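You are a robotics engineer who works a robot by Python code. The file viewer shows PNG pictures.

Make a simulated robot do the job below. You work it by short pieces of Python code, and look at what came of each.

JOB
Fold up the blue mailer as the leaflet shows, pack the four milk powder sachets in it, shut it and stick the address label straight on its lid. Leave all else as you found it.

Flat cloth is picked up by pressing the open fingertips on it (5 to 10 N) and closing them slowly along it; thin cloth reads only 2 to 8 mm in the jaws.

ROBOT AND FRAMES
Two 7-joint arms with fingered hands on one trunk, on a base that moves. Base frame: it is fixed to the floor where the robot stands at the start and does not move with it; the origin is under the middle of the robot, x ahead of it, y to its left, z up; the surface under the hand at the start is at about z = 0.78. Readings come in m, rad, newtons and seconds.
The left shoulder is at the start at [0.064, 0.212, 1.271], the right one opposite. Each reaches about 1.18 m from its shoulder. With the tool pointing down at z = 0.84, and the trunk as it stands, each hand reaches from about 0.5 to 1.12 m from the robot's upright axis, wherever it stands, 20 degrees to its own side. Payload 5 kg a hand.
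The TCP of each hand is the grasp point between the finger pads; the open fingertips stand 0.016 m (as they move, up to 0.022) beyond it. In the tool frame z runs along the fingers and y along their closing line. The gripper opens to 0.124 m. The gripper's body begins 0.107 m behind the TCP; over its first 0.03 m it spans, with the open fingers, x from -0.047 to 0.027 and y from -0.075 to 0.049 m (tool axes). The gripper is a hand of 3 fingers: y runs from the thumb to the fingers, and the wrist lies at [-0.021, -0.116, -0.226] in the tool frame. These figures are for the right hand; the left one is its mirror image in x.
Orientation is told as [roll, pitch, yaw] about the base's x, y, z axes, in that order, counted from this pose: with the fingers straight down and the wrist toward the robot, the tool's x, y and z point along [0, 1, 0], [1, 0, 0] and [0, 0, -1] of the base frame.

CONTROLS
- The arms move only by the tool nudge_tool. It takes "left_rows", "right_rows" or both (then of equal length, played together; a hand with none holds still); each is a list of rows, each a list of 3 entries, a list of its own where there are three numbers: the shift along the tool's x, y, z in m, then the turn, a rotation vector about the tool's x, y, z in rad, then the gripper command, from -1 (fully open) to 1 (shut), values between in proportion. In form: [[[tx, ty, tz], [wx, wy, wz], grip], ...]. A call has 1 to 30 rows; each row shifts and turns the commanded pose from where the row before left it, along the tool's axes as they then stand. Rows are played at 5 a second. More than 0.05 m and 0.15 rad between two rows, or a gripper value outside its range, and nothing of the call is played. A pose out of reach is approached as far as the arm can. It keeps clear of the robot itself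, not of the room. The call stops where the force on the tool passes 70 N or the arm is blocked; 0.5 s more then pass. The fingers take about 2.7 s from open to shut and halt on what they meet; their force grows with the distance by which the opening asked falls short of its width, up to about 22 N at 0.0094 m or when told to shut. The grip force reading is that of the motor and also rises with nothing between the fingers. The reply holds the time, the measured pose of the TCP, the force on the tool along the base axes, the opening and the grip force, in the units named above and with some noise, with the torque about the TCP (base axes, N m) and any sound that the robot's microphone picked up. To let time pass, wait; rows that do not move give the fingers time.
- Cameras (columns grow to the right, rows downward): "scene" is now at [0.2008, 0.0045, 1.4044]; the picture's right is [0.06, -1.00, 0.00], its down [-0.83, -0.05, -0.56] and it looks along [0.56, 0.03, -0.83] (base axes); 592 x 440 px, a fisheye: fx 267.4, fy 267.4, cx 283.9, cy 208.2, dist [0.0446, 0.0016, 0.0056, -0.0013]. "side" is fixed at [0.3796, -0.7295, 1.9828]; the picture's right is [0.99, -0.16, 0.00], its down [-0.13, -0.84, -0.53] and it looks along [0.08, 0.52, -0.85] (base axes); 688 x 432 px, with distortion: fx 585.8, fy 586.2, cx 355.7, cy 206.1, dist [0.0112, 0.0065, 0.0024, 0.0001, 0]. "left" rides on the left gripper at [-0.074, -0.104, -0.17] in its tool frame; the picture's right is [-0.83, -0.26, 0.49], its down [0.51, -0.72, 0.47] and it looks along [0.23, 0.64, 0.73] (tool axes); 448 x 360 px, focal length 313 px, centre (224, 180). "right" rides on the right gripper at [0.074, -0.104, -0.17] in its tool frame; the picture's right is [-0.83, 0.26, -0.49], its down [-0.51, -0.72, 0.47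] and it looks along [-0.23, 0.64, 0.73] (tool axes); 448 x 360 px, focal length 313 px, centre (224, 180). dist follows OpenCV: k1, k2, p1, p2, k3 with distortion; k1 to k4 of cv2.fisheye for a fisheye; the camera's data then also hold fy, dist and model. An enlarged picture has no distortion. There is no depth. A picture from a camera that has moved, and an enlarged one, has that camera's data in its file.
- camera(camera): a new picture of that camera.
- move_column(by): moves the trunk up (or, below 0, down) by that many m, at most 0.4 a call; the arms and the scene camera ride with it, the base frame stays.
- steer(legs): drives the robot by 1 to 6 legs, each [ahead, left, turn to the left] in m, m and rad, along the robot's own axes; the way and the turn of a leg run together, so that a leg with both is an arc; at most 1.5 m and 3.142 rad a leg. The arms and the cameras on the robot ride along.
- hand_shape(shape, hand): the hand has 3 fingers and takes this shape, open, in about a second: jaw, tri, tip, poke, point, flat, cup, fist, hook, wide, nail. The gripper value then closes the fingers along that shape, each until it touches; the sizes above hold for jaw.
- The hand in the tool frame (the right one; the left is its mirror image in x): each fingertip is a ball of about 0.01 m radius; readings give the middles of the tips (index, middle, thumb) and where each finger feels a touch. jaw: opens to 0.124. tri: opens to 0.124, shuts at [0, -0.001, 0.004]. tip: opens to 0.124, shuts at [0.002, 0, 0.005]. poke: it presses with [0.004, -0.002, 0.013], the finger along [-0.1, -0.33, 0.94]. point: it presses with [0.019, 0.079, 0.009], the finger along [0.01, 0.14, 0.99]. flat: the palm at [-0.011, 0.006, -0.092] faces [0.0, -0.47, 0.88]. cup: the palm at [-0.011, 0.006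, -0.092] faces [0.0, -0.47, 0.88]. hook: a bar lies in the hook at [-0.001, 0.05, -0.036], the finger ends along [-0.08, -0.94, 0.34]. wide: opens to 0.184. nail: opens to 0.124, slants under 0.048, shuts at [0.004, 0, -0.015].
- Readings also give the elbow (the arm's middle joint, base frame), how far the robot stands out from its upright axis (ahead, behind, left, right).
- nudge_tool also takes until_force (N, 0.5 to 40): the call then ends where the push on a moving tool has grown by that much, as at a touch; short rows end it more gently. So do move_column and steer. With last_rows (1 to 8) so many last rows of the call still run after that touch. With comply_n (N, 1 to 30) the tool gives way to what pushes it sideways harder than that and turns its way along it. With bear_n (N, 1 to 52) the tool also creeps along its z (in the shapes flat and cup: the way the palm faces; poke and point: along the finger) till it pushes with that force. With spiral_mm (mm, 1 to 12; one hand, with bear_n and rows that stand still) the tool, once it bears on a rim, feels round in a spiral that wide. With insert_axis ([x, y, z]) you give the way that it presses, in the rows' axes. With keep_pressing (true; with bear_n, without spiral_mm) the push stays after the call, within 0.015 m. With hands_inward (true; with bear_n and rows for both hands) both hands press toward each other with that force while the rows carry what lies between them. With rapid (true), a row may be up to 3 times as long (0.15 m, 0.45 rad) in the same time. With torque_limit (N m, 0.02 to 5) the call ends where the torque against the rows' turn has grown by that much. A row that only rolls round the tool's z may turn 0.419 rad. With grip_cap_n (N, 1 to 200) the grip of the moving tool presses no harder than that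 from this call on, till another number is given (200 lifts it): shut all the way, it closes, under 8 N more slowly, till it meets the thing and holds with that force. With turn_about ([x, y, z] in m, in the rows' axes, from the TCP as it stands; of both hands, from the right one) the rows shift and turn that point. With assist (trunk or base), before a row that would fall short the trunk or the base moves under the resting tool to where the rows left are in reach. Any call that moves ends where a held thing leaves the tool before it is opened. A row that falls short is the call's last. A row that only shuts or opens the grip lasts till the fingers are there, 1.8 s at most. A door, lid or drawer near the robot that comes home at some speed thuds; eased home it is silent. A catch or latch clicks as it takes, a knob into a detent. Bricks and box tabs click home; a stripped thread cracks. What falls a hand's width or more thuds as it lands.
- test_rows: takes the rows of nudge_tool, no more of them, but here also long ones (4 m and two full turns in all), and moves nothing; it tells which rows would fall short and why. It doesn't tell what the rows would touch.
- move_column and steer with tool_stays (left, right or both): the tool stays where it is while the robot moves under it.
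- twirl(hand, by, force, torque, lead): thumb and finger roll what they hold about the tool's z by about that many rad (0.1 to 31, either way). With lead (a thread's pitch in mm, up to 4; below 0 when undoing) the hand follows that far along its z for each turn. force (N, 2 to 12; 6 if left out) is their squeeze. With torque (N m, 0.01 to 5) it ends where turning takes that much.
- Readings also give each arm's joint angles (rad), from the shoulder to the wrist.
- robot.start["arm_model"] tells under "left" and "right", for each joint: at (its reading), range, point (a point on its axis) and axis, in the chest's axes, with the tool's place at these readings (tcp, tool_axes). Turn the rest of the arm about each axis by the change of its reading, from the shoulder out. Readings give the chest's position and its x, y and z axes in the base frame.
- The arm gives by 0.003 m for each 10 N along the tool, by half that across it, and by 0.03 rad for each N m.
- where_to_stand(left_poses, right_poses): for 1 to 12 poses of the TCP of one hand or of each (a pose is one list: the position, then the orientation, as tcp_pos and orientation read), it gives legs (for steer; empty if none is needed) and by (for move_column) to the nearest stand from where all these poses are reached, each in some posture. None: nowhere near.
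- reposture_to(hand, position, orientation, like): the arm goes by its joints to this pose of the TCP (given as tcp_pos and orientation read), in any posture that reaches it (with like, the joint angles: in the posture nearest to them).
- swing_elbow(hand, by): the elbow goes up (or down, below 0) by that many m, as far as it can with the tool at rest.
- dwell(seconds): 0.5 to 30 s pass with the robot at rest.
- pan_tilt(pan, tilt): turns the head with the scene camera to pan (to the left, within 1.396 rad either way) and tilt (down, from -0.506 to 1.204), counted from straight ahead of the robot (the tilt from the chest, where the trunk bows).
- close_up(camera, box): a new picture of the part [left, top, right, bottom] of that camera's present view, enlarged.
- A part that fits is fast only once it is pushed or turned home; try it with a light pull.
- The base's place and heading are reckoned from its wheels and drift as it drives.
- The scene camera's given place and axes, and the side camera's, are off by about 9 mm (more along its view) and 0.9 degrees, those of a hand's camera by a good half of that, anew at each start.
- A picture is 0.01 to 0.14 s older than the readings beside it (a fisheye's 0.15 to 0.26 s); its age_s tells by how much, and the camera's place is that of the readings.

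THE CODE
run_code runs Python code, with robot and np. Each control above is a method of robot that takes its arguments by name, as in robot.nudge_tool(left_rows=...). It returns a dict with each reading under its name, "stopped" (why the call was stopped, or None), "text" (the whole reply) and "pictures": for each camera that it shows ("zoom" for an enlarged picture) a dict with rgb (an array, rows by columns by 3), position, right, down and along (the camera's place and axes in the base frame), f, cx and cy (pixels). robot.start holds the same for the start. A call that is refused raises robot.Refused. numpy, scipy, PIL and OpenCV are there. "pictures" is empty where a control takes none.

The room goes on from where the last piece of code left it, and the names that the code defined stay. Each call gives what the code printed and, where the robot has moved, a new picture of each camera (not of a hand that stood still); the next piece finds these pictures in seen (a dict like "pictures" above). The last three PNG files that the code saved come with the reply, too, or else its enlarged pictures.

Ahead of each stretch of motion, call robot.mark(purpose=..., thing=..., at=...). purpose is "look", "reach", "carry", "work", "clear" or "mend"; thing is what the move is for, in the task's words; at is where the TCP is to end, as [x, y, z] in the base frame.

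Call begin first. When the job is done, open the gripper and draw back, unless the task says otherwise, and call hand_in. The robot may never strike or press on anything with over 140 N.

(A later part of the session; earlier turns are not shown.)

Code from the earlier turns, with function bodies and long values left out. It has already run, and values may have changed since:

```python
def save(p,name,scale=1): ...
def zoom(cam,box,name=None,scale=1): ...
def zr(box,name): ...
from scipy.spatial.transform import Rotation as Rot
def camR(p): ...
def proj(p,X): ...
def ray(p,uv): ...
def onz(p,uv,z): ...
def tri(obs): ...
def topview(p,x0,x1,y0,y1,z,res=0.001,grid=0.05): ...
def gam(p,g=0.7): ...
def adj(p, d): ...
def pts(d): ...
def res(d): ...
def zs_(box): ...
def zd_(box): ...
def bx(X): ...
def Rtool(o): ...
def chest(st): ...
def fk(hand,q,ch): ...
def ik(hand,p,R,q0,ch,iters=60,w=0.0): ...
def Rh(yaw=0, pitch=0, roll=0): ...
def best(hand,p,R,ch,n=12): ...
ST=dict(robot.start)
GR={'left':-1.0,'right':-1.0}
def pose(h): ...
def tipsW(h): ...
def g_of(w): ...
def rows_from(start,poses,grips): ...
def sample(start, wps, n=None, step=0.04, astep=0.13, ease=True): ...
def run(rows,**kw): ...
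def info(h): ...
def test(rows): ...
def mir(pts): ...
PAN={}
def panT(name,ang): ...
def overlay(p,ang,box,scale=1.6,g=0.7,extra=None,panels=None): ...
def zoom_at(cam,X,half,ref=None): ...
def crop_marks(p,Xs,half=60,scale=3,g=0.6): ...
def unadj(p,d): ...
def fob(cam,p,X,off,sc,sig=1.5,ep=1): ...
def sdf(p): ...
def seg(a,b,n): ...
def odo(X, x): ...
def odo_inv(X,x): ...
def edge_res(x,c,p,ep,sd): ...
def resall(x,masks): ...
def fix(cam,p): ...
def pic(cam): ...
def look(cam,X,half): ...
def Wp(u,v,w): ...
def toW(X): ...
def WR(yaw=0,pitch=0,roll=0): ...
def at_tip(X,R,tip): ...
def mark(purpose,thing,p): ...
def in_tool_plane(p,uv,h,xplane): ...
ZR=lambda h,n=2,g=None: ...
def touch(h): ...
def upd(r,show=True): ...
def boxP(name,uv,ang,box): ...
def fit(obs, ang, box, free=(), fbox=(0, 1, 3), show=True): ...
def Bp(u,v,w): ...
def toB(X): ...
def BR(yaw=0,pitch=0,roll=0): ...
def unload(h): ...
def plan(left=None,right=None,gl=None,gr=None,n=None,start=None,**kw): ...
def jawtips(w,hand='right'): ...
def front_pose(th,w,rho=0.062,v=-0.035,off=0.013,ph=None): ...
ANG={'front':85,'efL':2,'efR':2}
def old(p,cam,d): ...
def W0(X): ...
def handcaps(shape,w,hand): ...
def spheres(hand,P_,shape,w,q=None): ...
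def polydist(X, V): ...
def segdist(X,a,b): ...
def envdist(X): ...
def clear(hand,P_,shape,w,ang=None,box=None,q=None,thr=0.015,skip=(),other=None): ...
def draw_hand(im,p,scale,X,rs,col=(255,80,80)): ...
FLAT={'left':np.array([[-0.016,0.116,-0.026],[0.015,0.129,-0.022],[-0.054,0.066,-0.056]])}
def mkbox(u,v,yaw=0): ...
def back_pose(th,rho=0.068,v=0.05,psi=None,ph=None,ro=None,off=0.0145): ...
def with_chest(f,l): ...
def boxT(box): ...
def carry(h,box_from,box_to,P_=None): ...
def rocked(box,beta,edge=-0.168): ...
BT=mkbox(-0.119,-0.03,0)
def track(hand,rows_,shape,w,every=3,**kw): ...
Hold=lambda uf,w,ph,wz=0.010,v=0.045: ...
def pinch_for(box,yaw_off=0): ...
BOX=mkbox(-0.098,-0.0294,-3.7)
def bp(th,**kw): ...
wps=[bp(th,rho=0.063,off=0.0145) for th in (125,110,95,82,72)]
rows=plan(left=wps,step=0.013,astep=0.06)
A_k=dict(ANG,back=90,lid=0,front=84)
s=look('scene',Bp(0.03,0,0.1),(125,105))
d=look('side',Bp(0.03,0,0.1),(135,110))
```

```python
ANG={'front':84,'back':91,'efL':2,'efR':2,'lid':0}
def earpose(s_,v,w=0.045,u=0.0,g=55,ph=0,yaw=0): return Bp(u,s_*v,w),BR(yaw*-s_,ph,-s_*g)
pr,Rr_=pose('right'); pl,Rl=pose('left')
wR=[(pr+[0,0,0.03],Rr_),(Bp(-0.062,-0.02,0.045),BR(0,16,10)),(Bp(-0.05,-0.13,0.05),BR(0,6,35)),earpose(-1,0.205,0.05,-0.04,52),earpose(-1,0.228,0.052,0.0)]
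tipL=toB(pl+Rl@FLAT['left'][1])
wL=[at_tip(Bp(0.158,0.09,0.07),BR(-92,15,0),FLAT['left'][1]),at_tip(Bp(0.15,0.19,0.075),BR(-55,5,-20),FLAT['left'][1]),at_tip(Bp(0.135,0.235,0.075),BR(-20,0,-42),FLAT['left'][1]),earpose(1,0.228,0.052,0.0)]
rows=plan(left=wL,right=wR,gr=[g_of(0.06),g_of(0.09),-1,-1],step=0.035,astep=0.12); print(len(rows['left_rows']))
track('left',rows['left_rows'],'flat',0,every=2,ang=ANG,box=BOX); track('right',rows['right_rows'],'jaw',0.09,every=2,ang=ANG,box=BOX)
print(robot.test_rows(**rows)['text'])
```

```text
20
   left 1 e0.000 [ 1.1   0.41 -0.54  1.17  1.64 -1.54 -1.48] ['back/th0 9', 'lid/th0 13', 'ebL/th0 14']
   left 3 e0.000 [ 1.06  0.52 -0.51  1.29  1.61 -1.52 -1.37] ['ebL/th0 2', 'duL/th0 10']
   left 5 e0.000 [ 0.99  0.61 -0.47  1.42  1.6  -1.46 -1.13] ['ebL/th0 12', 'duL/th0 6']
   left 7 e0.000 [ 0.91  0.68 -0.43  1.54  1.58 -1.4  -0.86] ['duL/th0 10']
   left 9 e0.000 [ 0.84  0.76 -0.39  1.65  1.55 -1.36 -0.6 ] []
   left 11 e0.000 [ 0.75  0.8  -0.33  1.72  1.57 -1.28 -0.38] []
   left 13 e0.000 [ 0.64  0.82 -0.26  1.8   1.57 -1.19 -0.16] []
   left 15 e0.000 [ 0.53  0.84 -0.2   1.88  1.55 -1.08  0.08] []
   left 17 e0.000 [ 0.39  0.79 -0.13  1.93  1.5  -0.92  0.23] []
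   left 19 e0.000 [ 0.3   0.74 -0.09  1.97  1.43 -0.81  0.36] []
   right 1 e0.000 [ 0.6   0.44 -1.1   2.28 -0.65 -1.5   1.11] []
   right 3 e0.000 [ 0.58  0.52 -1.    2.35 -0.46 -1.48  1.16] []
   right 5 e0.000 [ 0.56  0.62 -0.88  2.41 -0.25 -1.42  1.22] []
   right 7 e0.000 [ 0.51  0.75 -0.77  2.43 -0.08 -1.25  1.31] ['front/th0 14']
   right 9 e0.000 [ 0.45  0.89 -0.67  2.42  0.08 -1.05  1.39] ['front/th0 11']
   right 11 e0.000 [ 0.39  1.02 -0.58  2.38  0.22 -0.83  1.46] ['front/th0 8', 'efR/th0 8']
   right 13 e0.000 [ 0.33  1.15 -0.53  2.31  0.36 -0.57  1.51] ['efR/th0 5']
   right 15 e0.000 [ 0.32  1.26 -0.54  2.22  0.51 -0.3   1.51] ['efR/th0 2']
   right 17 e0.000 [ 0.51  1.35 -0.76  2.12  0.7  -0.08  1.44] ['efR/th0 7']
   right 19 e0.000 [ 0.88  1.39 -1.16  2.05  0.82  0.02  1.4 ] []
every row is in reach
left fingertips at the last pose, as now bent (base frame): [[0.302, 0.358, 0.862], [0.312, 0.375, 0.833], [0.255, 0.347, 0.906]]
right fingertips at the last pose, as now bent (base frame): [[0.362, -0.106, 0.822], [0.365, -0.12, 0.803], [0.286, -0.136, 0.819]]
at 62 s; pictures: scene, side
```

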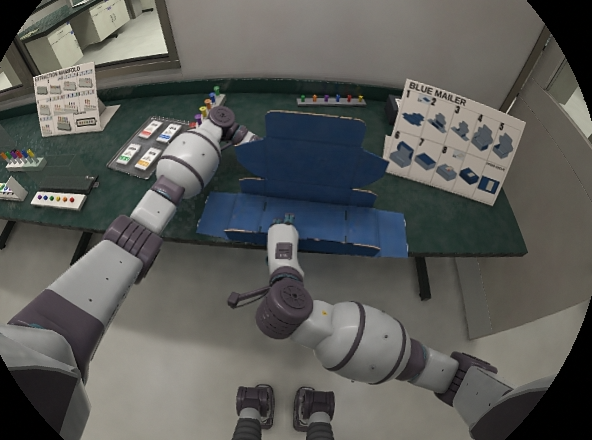

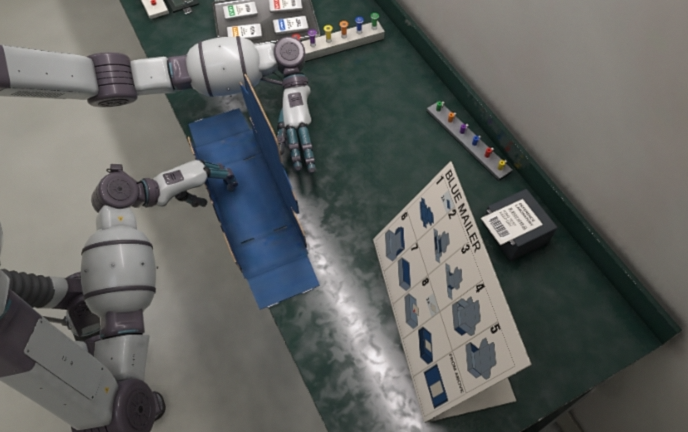

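```python
def earpose(s_,v,w=0.045,u=0.0,g=45,ph=0,yaw=0): return Bp(u,s_*v,w),BR(yaw*-s_,ph,-s_*g)
wR=[(pr+[0,0,0.03],Rr_),(Bp(-0.066,-0.02,0.045),BR(0,16,10)),(Bp(-0.058,-0.13,0.05),BR(0,6,30)),earpose(-1,0.205,0.054,-0.05,43),earpose(-1,0.228,0.056,0.0)]
wL=[at_tip(Bp(0.174,0.07,0.07),BR(-94,16,0),FLAT['left'][1]),at_tip(Bp(0.168,0.19,0.075),BR(-55,5,-18),FLAT['left'][1]),at_tip(Bp(0.14,0.238,0.075),BR(-20,0,-36),FLAT['left'][1]),earpose(1,0.228,0.056,0.0)]
rows=plan(left=wL,right=wR,gr=[g_of(0.06),g_of(0.09),-1,-1],step=0.04,astep=0.135); print(len(rows['left_rows']))
track('left',rows['left_rows'],'flat',0,every=3,ang=ANG,box=BOX); track('right',rows['right_rows'],'jaw',0.10,every=3,ang=ANG,box=BOX)
t_=robot.test_rows(**rows)['text']; print(t_)
if t_.startswith('every row'):
    mark('reach','blue mailer ears',wR[-1][0])
    r=run(rows)
    r=upd(robot.hand_shape(shape='wide',hand='left')); GR['left']=-1.0
    r=upd(robot.hand_shape(shape='wide',hand='right')); GR['right']=-1.0
    print(ST['left_fingertips'],ST['right_fingertips'],ST['left_width'],ST['right_width']); print(toB(tipsW('left')),toB(tipsW('right')))
    s=look('scene',Bp(0.03,0,0.05),(135,105)); save(overlay(s,ANG,BOX,extra=np.vstack([tipsW('left'),tipsW('right')])),'a.png')
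    d=look('side',Bp(0.0,0,0.05),(135,110)); save(overlay(d,ANG,BOX,extra=np.vstack([tipsW('left'),tipsW('right')])),'b.png')
```

```text
17
   left 2 e0.000 [ 1.11  0.47 -0.53  1.21  1.61 -1.53 -1.42] []
   left 5 e0.000 [ 0.98  0.62 -0.46  1.45  1.58 -1.43 -0.99] ['duL/th0 9']
   left 8 e0.000 [ 0.85  0.76 -0.39  1.65  1.52 -1.33 -0.55] []
   left 11 e0.000 [ 0.66  0.82 -0.28  1.82  1.49 -1.17 -0.13] []
   left 14 e0.000 [ 0.44  0.83 -0.17  1.98  1.35 -0.97  0.29] []
   left 16 e0.000 [ 0.34  0.78 -0.12  2.05  1.2  -0.86  0.51] []
   right 2 e0.000 [ 0.59  0.49 -1.04  2.33 -0.53 -1.49  1.14] []
   right 5 e0.000 [ 0.54  0.66 -0.85  2.42 -0.21 -1.39  1.24] []
   right 8 e0.000 [ 0.45  0.91 -0.67  2.43  0.09 -1.07  1.38] []
   right 11 e0.000 [ 0.34  1.17 -0.53  2.35  0.36 -0.66  1.48] []
   right 14 e0.000 [ 0.41  1.34 -0.6   2.2   0.66 -0.31  1.4 ] ['efR/th0 10']
   right 16 e0.000 [ 0.56  1.35 -0.72  2.13  0.85 -0.26  1.25] []
every row is in reach
left fingertips at the last pose, as now bent (base frame): [[0.304, 0.353, 0.869], [0.312, 0.374, 0.842], [0.258, 0.334, 0.913]]
right fingertips at the last pose, as now bent (base frame): [[0.362, -0.106, 0.825], [0.366, -0.122, 0.808], [0.286, -0.136, 0.823]]
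t=66.8 stopped: None []
  left p [0.1941 0.3108 0.837 ] o [-45.1   0.1  16.4] F [-0.2, -0.7, 0.2] T [0.0, -0.03, -0.02] w 0.1188 gf 0.0 elb [-0.4075, 0.4551, 0.9302] q [0.337, 0.789, -0.124, 2.054, 1.208, -0.859, 0.51]
  right p [ 0.325  -0.1271  0.8236] o [44.8  1.9 16.3] F [0.7, -0.5, 0.3] T [0.01, 0.01, 0.03] w 0.1191 gf 0.0 elb [0.0496, -0.676, 1.1329] q [0.552, 1.312, -0.703, 2.107, 0.944, -0.302, 1.159]
t=67.7 stopped: None []
t=68.7 stopped: None []
[[-0.0089, 0.1004, -0.0186], [0.0156, 0.1023, -0.0178], [-0.0009, -0.103, -0.0197]] [[0.0087, 0.1003, -0.018], [-0.0162, 0.0996, -0.0159], [-0.0015, -0.1025, -0.0178]] 0.1833 0.176
[[ 0.1022  0.2355  0.075 ]
 [ 0.1041  0.2522  0.0571]
 [-0.1012  0.2421  0.0703]] [[ 0.1046 -0.2353  0.0581]
 [ 0.1032 -0.2514  0.0391]
 [-0.0984 -0.242   0.0574]]
at 69 s; pictures: scene, right, left, side, a.png, b.png
```

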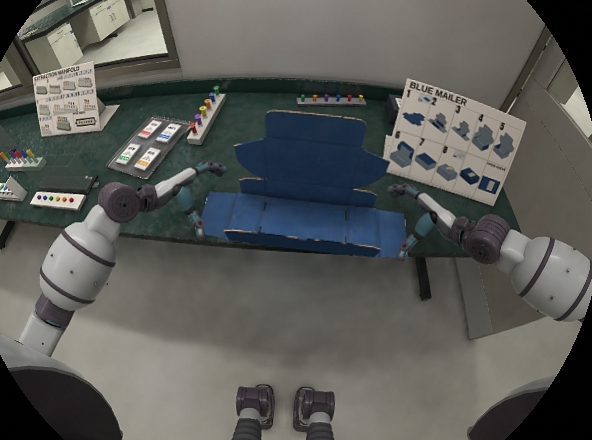

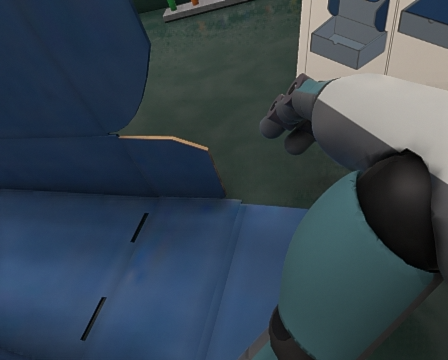

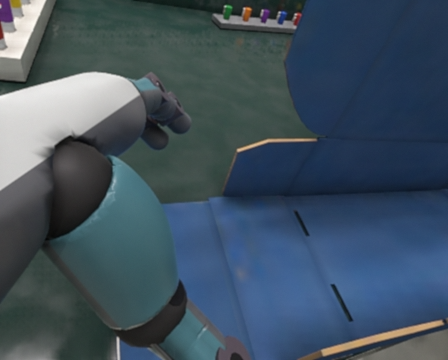

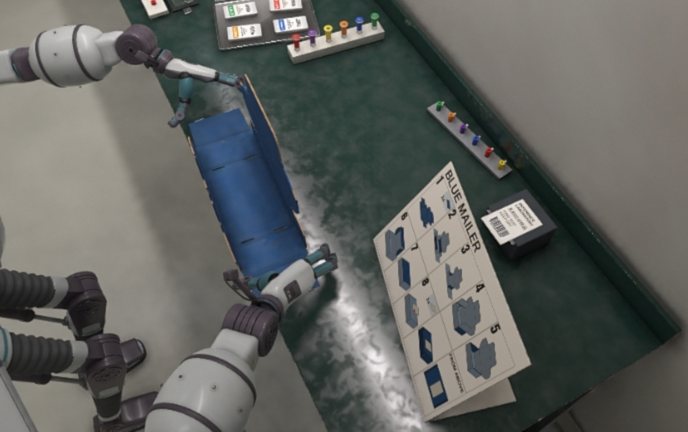

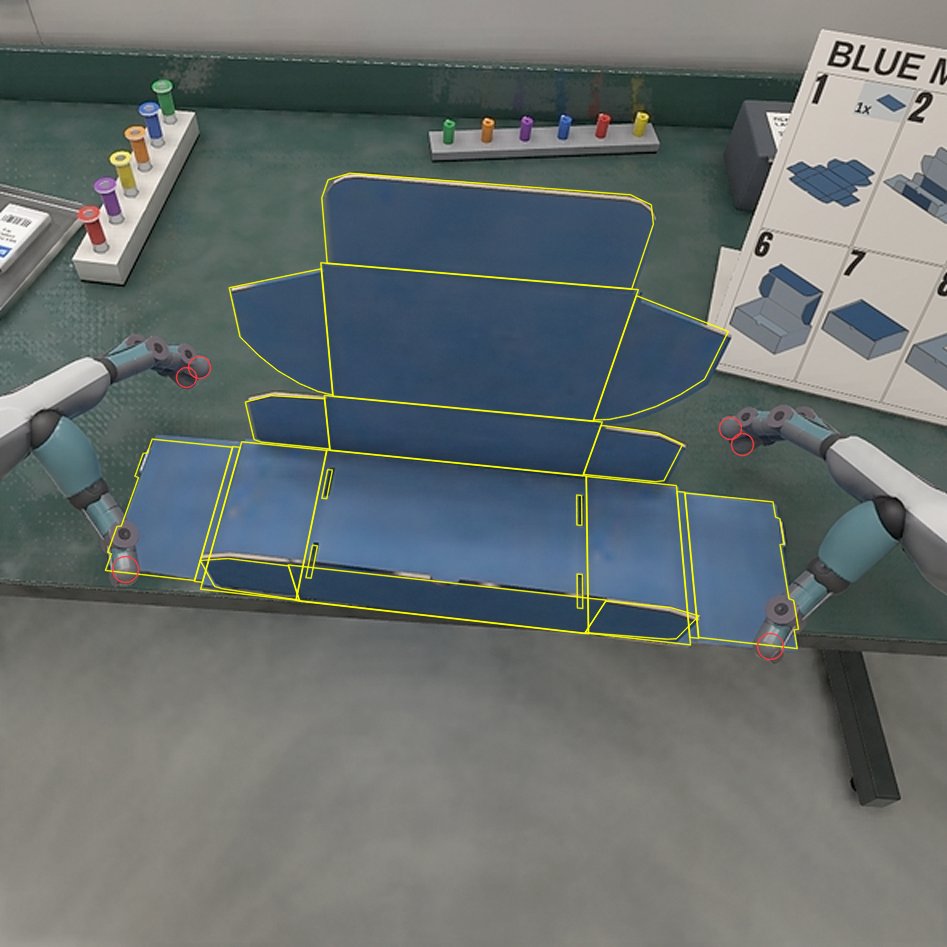

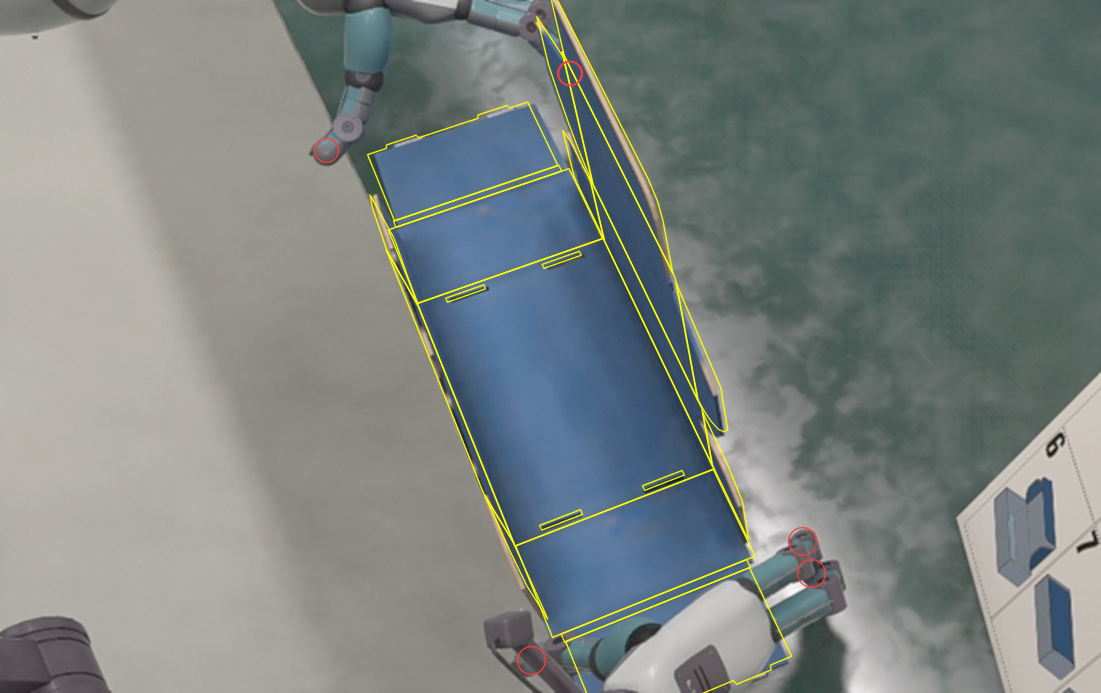

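```python
def gw(w): return float(np.clip(1-2*w/0.184,-1,1))
def widez(w): return 0.004-0.022*max(0,(w-0.124)/0.06)**1.3
def ear_pose(s_,vt,w,ht=0.042,u=-0.002,g=45):
    R_=BR(0,0,-s_*g); return Bp(u,s_*vt,ht)-R_@np.array([0,0,widez(w)]),R_
def push_angle(panel,hand,P_,w,ang,box,a0=0,a1=170,shape='jaw'):
    X,rs,ns=spheres(hand,P_,shape,w); last=None
    for a in np.arange(a1,a0,-1.0):
        A_=dict(ang); A_[panel]=a; R_,t_=panT(panel,A_); V=boxP(panel,PAN[panel][3],A_,box); nrm=Rot.from_euler('z',box[3]).as_matrix()@R_[:,2]
        dd=polydist(X,V-0.0015*nrm)-0.0015-rs
        if dd.min()<0: return a,ns[dd.argmin()]
    return None
for vt,w in ((0.157,0.056),(0.131,0.027),(0.112,0.025),(0.10,0.03),(0.095,0.03),(0.095,0.04),(0.09,0.03),(0.1,0.045)):
    P_=ear_pose(-1,vt,w); print(vt,w,push_angle('efR','right',P_,w,ANG,BOX),push_angle('ebR','right',P_,w,ANG,BOX),[c_ for c_ in clear('right',P_,'jaw',w,dict(ANG,efR=150,ebR=150),BOX) ])
```

```text
0.157 0.056 (np.float64(61.0), np.str_('th0')) (np.float64(66.0), np.str_('idx0')) []
0.131 0.027 (np.float64(91.0), np.str_('th0')) (np.float64(97.0), np.str_('idx0')) []
0.112 0.025 (np.float64(110.0), np.str_('th0')) (np.float64(115.0), np.str_('idx0')) []
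0.1 0.03 (np.float64(122.0), np.str_('th0')) (np.float64(127.0), np.str_('idx0')) []
0.095 0.03 (np.float64(126.0), np.str_('th0')) (np.float64(130.0), np.str_('idx0')) ['ebR/mid2 13']
0.095 0.04 (np.float64(129.0), np.str_('th0')) (np.float64(134.0), np.str_('idx0')) ['back/mid2 14', 'efR/th1 15', 'ebR/mid1 11']
0.09 0.03 (np.float64(130.0), np.str_('th0')) (np.float64(134.0), np.str_('idx0')) ['back/mid2 12', 'ebR/mid2 9']
0.1 0.045 (np.float64(127.0), np.str_('th0')) (np.float64(132.0), np.str_('idx0')) ['ebR/mid1 13']
at 69 s; pictures: none, as the robot has not moved
```

```python
def ear_rows(s_):
    h='left' if s_>0 else 'right'; ps=[];gs=[]
    for vt in (0.222,0.195,0.172): ps.append(ear_pose(s_,vt,0.184,ht=0.044)); gs.append(-1.0)
    for w in np.linspace(0.17,0.03,12):
        al=np.interp(-(w/2+0.01),-np.array([0.0922,0.0654,0.0421,0.0287]),[0,30,60,90]); a_=np.radians(al)
        vt=0.118+0.05*np.cos(a_)+0.0135*np.sin(a_); ps.append(ear_pose(s_,vt,w,u=-0.001)); gs.append(gw(w))
    for vt,w in ((0.120,0.03),(0.109,0.031),(0.100,0.034),(0.094,0.036),(0.094,0.036)): ps.append(ear_pose(s_,vt,w,u=0)); gs.append(gw(w))
    last=ps[-1]
    for f in (0.1,0.3,0.5,0.7,0.9,1.0): ps.append(carry(h,BOX,BOX+(BT-BOX)*f,last)); gs.append(gw(0.036))
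    return rows_from(pose(h),ps,gs),ps
BT=mkbox(-0.126,-0.02,0); BT[2]=0.783
rl,psl=ear_rows(1); rr,psr=ear_rows(-1)
rows={'left_rows':rl,'right_rows':rr}; t_=robot.test_rows(**rows)['text']; print(len(rl),t_)
track('left',rl,'jaw',0.04,every=13); track('right',rr,'jaw',0.04,every=13)
if t_.startswith('every row'):
    mark('work','blue mailer ears',psr[-1][0])
    r=run(rows); BOX=BT.copy()
    print(toB(tipsW('left')),toB(tipsW('right')),ST.get('left_touch'),ST.get('right_touch'))
    A_k=dict(ANG,efL=130,efR=130,ebL=130,ebR=130)
    s=look('scene',Bp(0.03,0,0.05),(135,105)); save(overlay(s,A_k,BOX),'a.png')
    d=look('side',Bp(0.0,0,0.05),(135,110)); save(overlay(d,A_k,BOX),'b.png')
```

```text
26 every row is in reach
left fingertips at the last pose, as now bent (base frame): [[0.286, 0.222, 0.845], [0.281, 0.238, 0.827], [0.092, 0.158, 0.84]]
right fingertips at the last pose, as now bent (base frame): [[0.359, 0.028, 0.846], [0.366, 0.012, 0.828], [0.169, -0.048, 0.84]]
   left 12 e0.000 [ 0.38  0.67 -0.23  2.11  0.99 -0.89  0.64] []
   left 25 e0.000 [ 0.3   0.58 -0.25  2.22  0.76 -0.93  0.78] []
   right 12 e0.000 [ 0.5   1.12 -0.62  2.18  0.69 -0.48  1.29] []
   right 25 e0.000 [ 0.54  1.02 -0.67  2.22  0.64 -0.58  1.26] []
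t=74.6 stopped: None []
  left p [0.1932 0.1801 0.8261] o [-45.4   0.3  20.5] F [-0.3, 2.2, -0.4] T [-0.15, 0.05, 0.11] w 0.1392 gf 4.8 elb [-0.4005, 0.3728, 0.8631] q [0.297, 0.583, -0.248, 2.224, 0.764, -0.925, 0.792]
  right p [ 0.2622 -0.0015  0.8279] o [45.1 -0.3 19.9] F [-0.1, -1.6, 1.2] T [0.02, -0.02, -0.05] w 0.1323 gf 5.2 elb [0.0464, -0.6148, 1.0097] q [0.553, 1.021, -0.682, 2.215, 0.62, -0.574, 1.285]
[[ 0.0785  0.0934  0.0509]
 [ 0.0738  0.1047  0.0327]
 [-0.0751  0.0966  0.0467]] [[ 0.058  -0.0873  0.047 ]
 [ 0.0622 -0.1074  0.0335]
 [-0.0809 -0.1011  0.0506]] [[-0.0175, 0.0491, -0.0605], [0.0189, 0.0667, 0.0061], [0.0039, -0.0484, -0.0572]] [None, [-0.0183, 0.0543, 0.0073], [-0.0059, -0.0533, -0.0489]]
at 75 s; pictures: scene, right, left, side, a.png, b.png
```

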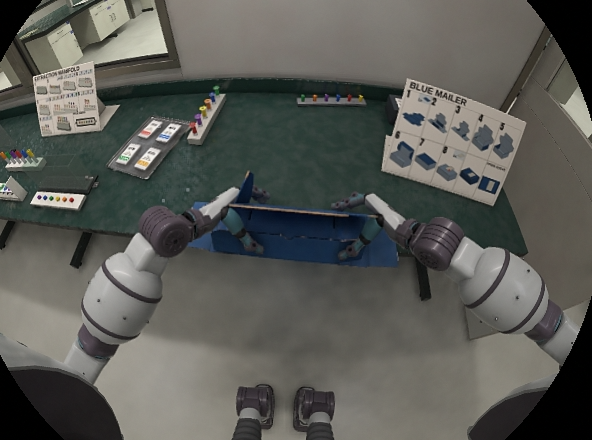

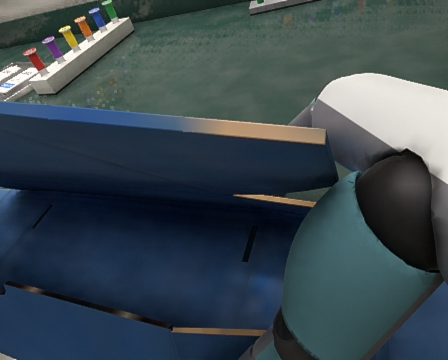

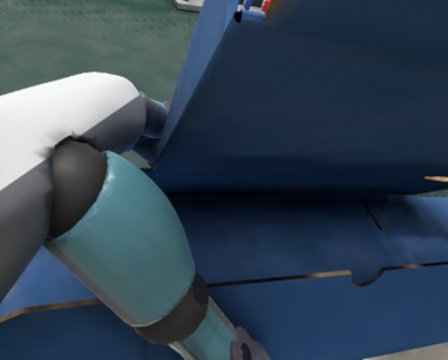

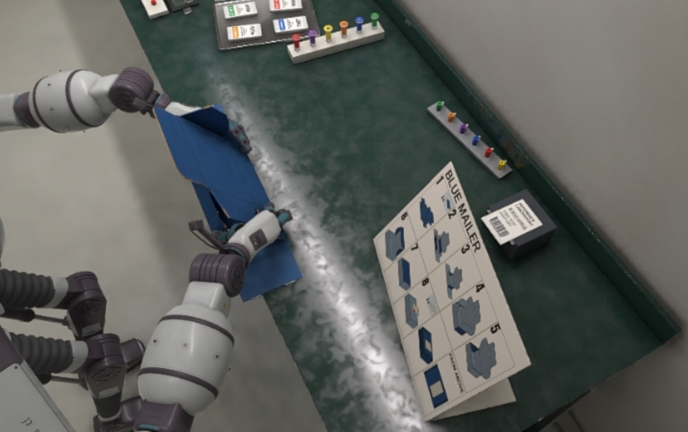

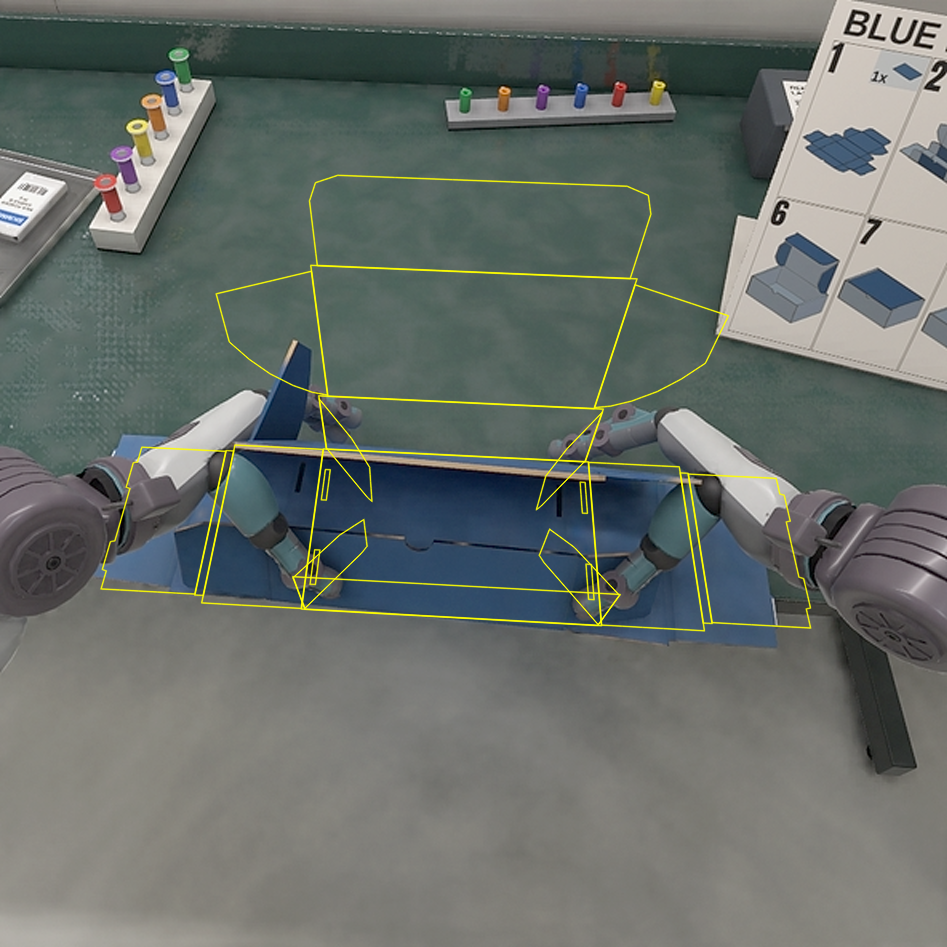

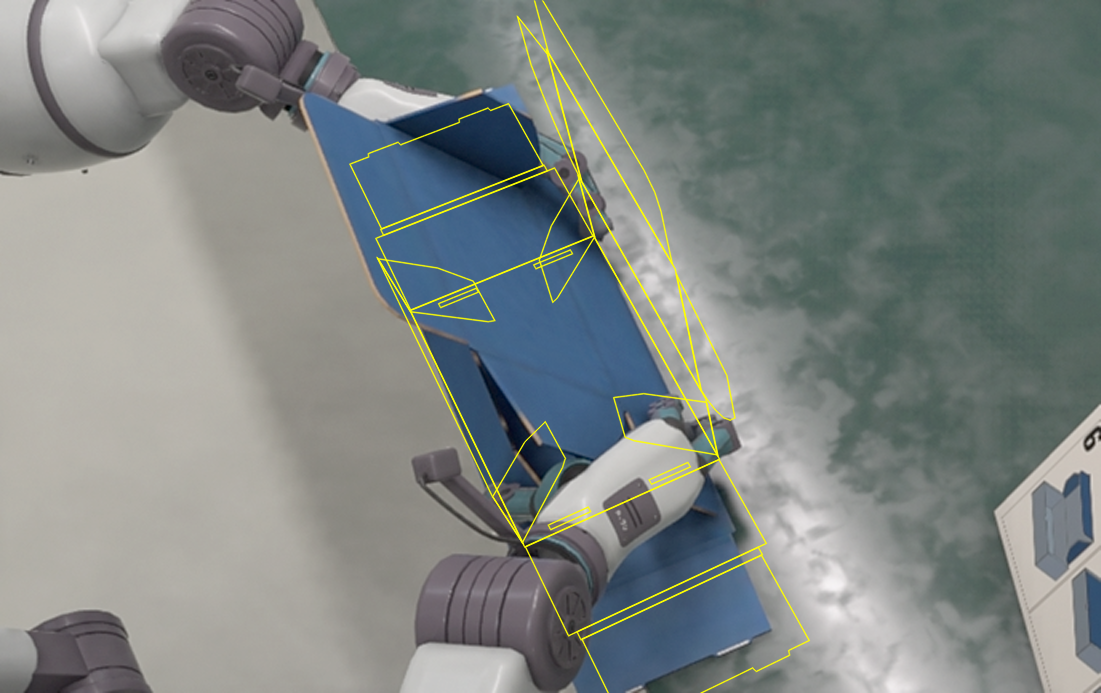

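```python
obs=[(s,1.6,'inR',(-70.2,-285.4),(777,647)),(s,1.6,'inL',(70.2,285.4),(122,435)),(s,1.6,'outR',(-77.5,-201),(668,643)),(s,1.6,'base',(56,115.6),(300,463)),(s,1.6,'base',(24.4,115.6),(296,491)),(s,1.6,'base',(24.4,-115.6),(561,516)),
(s,1.6,'front',(-156,10),(405,540)),(s,1.6,'front',(-156,-10),(432,542)),(s,1.6,'efL',(-138.7,188.5),(174,532)),(s,1.6,'tuck',(374,100),(237,445)),(s,1.6,'tuck',(374,-100),(603,479)),(s,1.6,'duL',(274,180.2),(294,341)),(s,1.6,'duR',(274,-180.2),(700,482)),
(d,1.6,'inR',(70.2,-285.4),(770,631)),(d,1.6,'inL',(70.2,285.4),(514,86)),(d,1.6,'tuck',(374,100),(303,98)),(d,1.6,'lid',(305.5,-109.5),(470,345)),(d,1.6,'duL',(274,180.2),(465,95)),(d,1.6,'lid',(305.5,109.5),(385,122))]
A_k,BK=fit(obs,dict(ANG,front=125,back=130,duL=-60),np.r_[BOX,0,0],free=('front','back','lid','duL','duR','efL'),fbox=(0,1,3))
save(overlay(s,A_k,BK),'a.png'); save(overlay(d,A_k,BK),'b.png')
e=look('side',Bp(0.0,-0.12,0.05),(45,40)); save(gam(e,0.55),'c.png',1.5)
```

```text
res [[0, 1], [1, -1], [1, 2], [2, 2], [-1, 4], [-1, 5], [1, 0], [0, 0], [2, 1], [-1, 1], [-2, 2], [1, 2], [-1, 0], [3, -4], [0, -4], [6, -3], [8, 8], [21, -4], [-3, 0]]
box W [-0.1284  0.0054  0.002 ] yaw -3.2 [0. 0.] {'front': 113.9, 'back': 123.0, 'efL': 0.9, 'efR': 2.0, 'lid': 2.2, 'duL': -103.4, 'duR': -1.5}
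at 75 s; pictures: a.png, b.png, c.png
```

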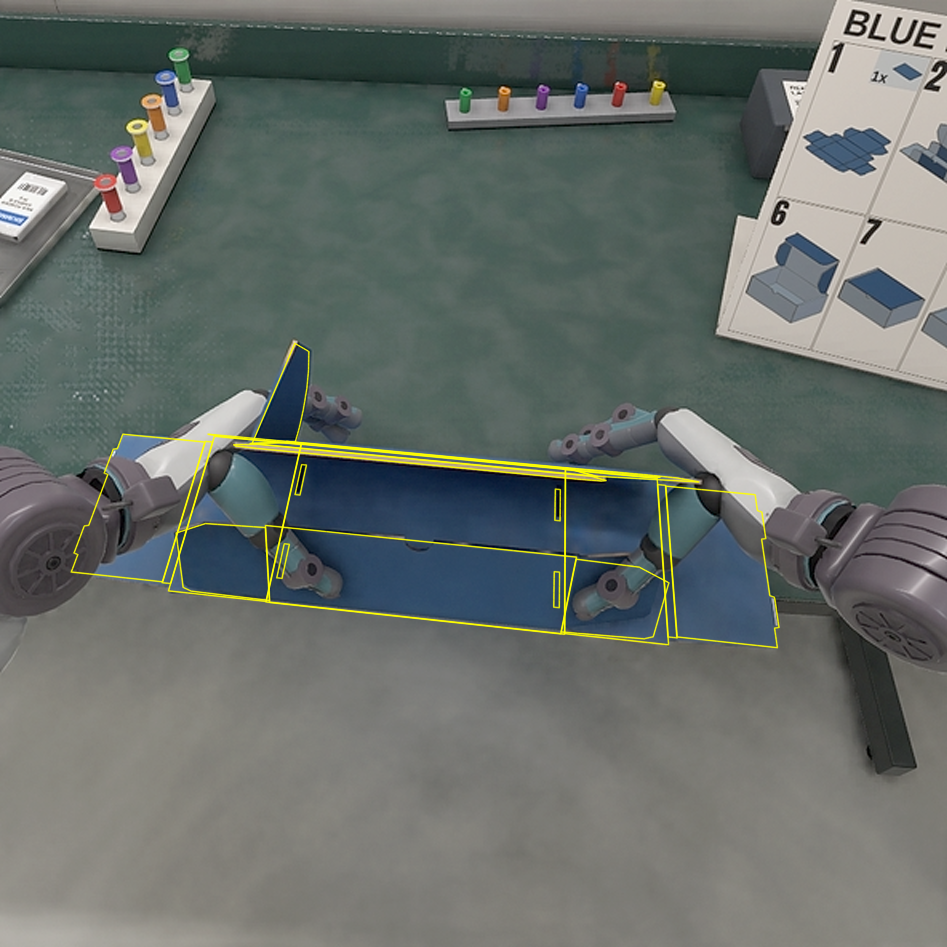

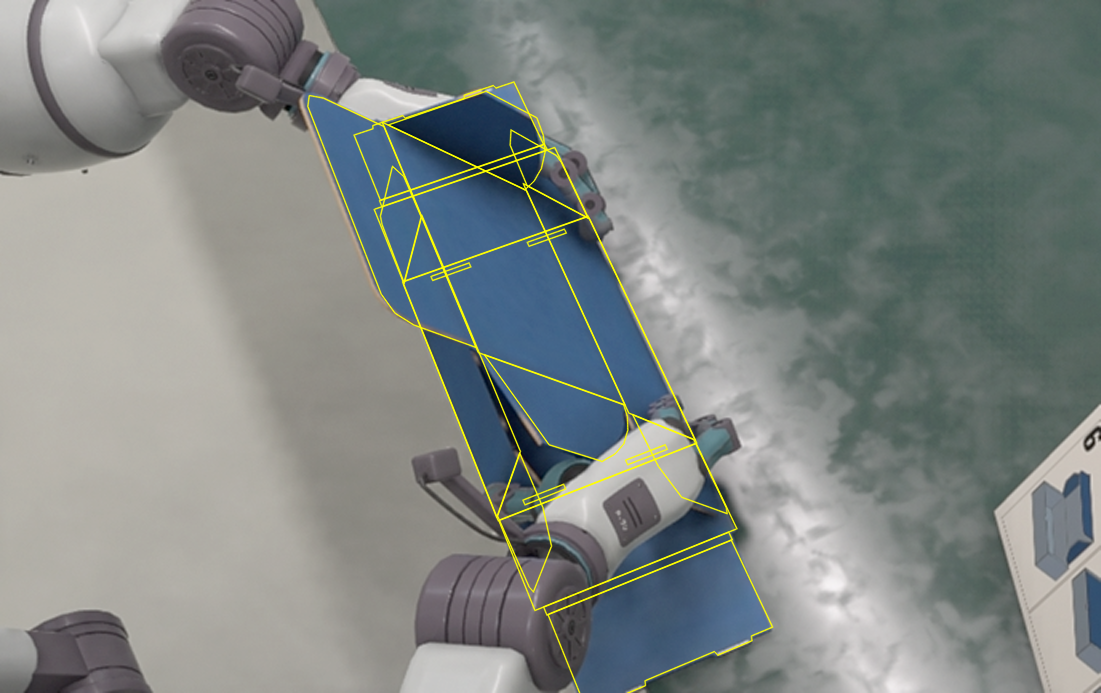

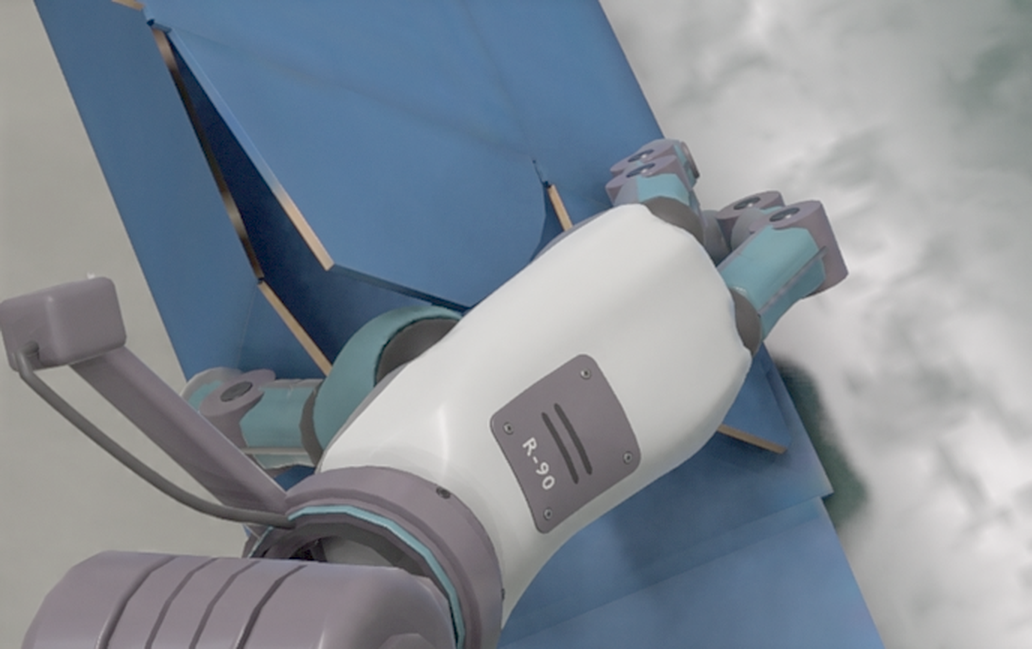

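```python
BOX=BK[:4].copy(); Rz=Rot.from_euler('z',BOX[3]).as_matrix()
pl,Rl=pose('left'); pr,Rr_=pose('right')
print(toB(pl),toB(pr))
wL=[(pl+Rz@[0.002,0.012,0],Rl),(pl+Rz@[0.002,0.05,0],Rl),ear_pose(1,0.225,0.184,ht=0.04,g=38)]
wR=[(pr+Rz@[0.002,-0.004,0],Rr_),(pr+Rz@[0.003,-0.03,0],Rr_),ear_pose(-1,0.225,0.184,ht=0.04,g=38)]
ra={'left_rows':rows_from(pose('left'),[(pl+Rz@[0.0005*i,d_,0],Rl) for i,d_ in enumerate((0.004,0.010,0.018,0.028,0.040,0.054))]+sample((pl+Rz@[0.0025,0.054,0],Rl),[wL[-1]],n=5),[-1.0]*11),
    'right_rows':rows_from(pose('right'),[(pr+Rz@[0.0005*i,-d_,0],Rr_) for i,d_ in enumerate((0.001,0.003,0.007,0.013,0.021,0.031))]+sample((pr+Rz@[0.0025,-0.031,0],Rr_),[wR[-1]],n=5),[-1.0]*11)}
mark('mend','blue mailer ears',wR[-1][0])
r=run(ra); print(toB(tipsW('left')),toB(tipsW('right')))
A_k=dict(ANG,duL=-65)
s=look('scene',Bp(0.03,0,0.05),(135,105)); save(overlay(s,A_k,BOX),'a.png')
d=look('side',Bp(0.0,0,0.1),(135,110)); save(overlay(d,A_k,BOX),'b.png')
```

```text
[-0.0026  0.0708  0.0451] [ 0.0104 -0.1231  0.0469]
t=77.3 stopped: None []
  left p [0.1544 0.3174 0.8066] o [-37.8  -0.1  16.6] F [-0.7, -1.2, -0.2] T [0.01, -0.01, 0.0] w 0.1842 gf 0.1 elb [-0.4454, 0.4594, 0.9525] q [0.232, 0.845, -0.113, 2.112, 1.08, -0.826, 0.534]
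  right p [ 0.2759 -0.0906  0.805 ] o [38.2  0.2 17.1] F [-0.5, -0.5, -0.2] T [-0.01, -0.01, -0.03] w 0.1834 gf 0.1 elb [0.0245, -0.6641, 1.077] q [0.421, 1.189, -0.599, 2.222, 0.579, -0.52, 1.325]
[[ 0.1012  0.2177  0.0465]
 [ 0.1032  0.2361  0.03  ]
 [-0.1033  0.2268  0.0414]] [[ 0.0993 -0.2172  0.0438]
 [ 0.0988 -0.2359  0.0276]
 [-0.1056 -0.2246  0.0407]]
at 77 s; pictures: scene, right, left, side, a.png, b.png
```

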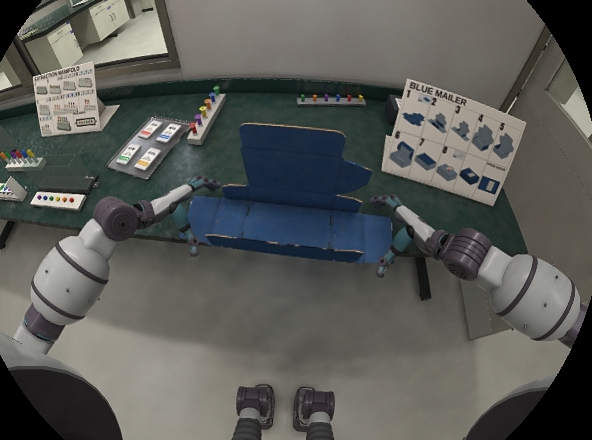

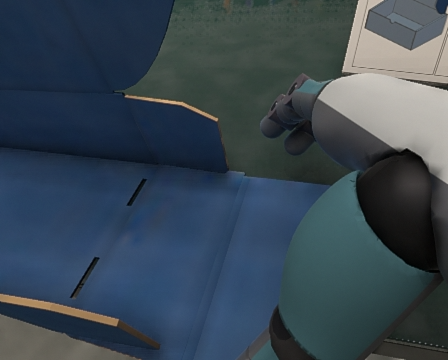

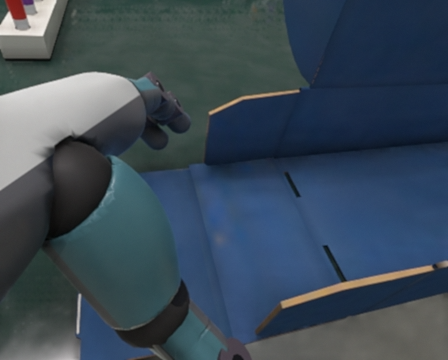

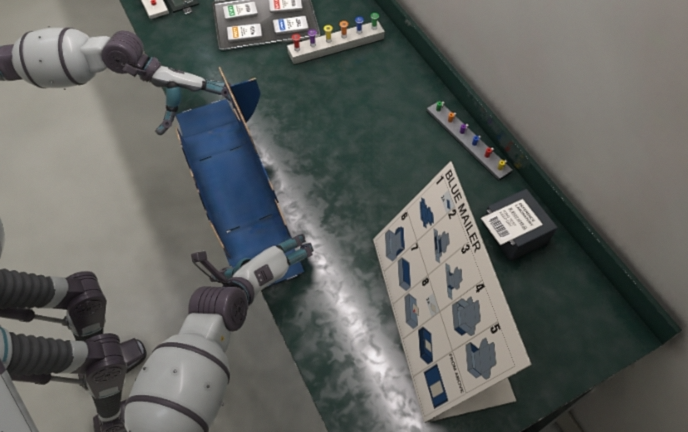

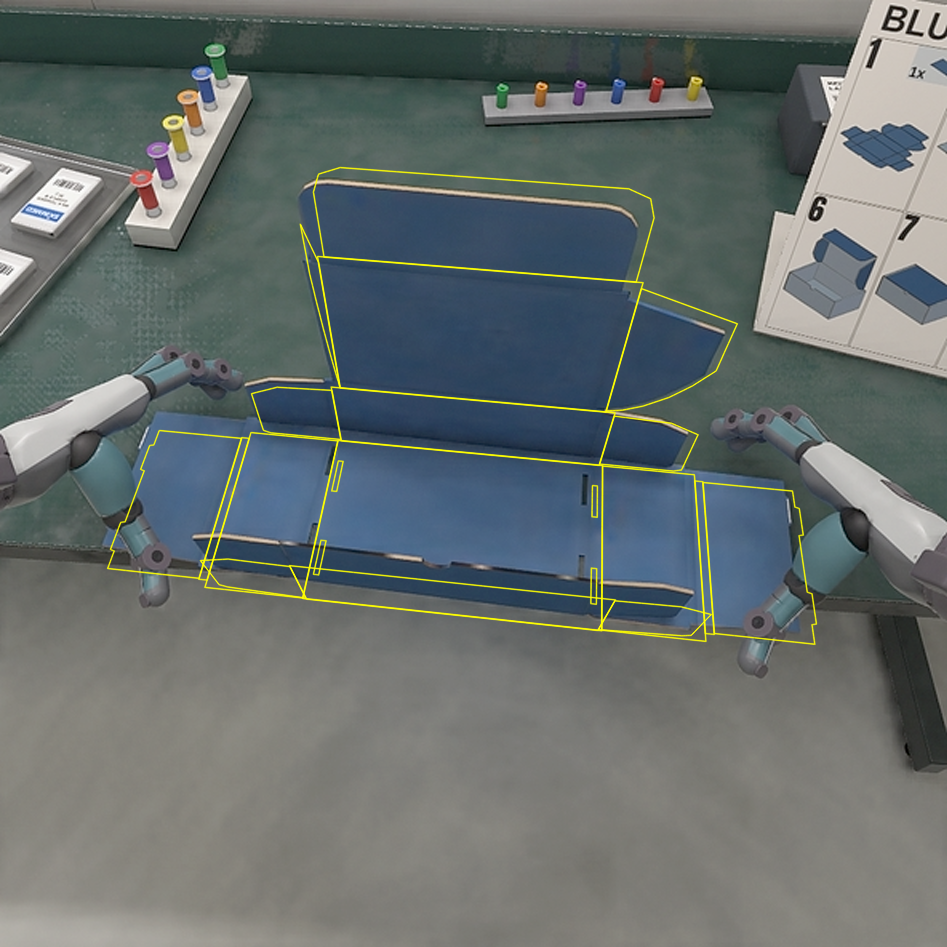

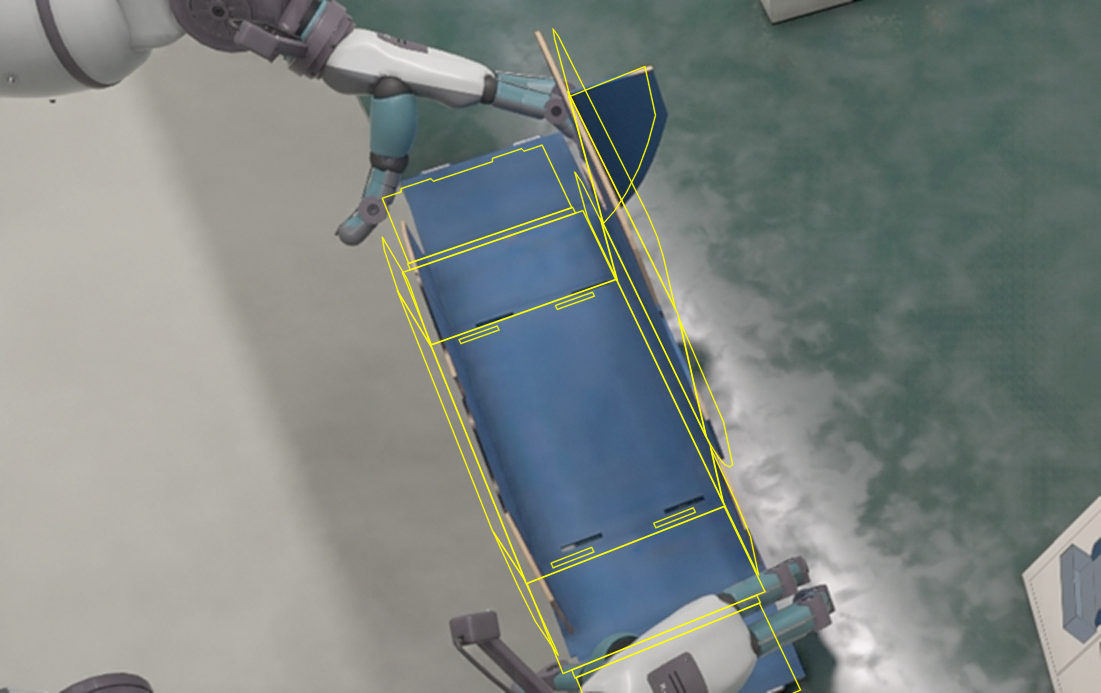

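```python
obs=[(s,1.6,'inR',(70.2,-285.4),(783,481)),(s,1.6,'inL',(70.2,285.4),(156,413)),(s,1.6,'base',(56,115.6),(329,446)),(s,1.6,'base',(56,-115.6),(587,475)),(s,1.6,'base',(24.4,-115.6),(587,505)),
(s,1.6,'front',(-156,10),(422,561)),(s,1.6,'front',(-156,-10),(450,563)),(s,1.6,'efL',(-138.7,188.5),(194,535)),(s,1.6,'efR',(-138.7,-188.5),(693,592)),(s,1.6,'lid',(305.5,109.5),(304,261)),(s,1.6,'lid',(305.5,-109.5),(629,292)),(s,1.6,'duR',(274,-180.2),(724,333)),(s,1.6,'ebR',(138.7,-188.5),(686,434)),(s,1.6,'ebL',(138.7,188.5),(246,386)),
(d,1.6,'inL',(70.2,285.4),(562,133)),(d,1.6,'inR',(70.2,-285.4),(805,677)),(d,1.6,'duL',(274,180.2),(651,69)),(d,1.6,'duL',(222,180.2),(667,116)),(d,1.6,'base',(56,-111.2),(701,496)),(d,1.6,'efL',(-138.7,188.5),(404,222)),(d,1.6,'tuck',(374,100),(537,33))]
A_k,BK=fit(obs,dict(A_k),BOX,free=('front','back','lid','duL','duR','efL','efR','ebL','ebR'))
ANG=A_k; BOX=BK
hl=pic('left'); save(overlay(hl,ANG,BOX,2),'a.png')
e=look('left',Bp(0.079,0.165,0.0),(40,32)); save(gam(e,0.45),'b.png',2)
e2=look('right',Bp(0.079,-0.165,0.0),(40,32)); save(gam(e2,0.45),'c.png',2)
```

```text
res [[-1, 2], [1, 0], [3, 0], [1, 0], [0, 0], [1, -1], [0, 1], [-1, 0], [1, 0], [0, 0], [1, 1], [1, 0], [2, 0], [-1, 0], [-2, -1], [0, 0], [1, 0], [0, 0], [1, -2], [-1, -3], [-1, -7]]
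box W [-0.1147  0.0145  0.002 ] yaw -4.4 [] {'front': 85.2, 'back': 97.7, 'efL': 3.6, 'efR': 6.5, 'lid': -2.7, 'duL': -77.8, 'duR': 0.2, 'ebL': 1.2, 'ebR': 1.4}
at 77 s; pictures: a.png, b.png, c.png
```

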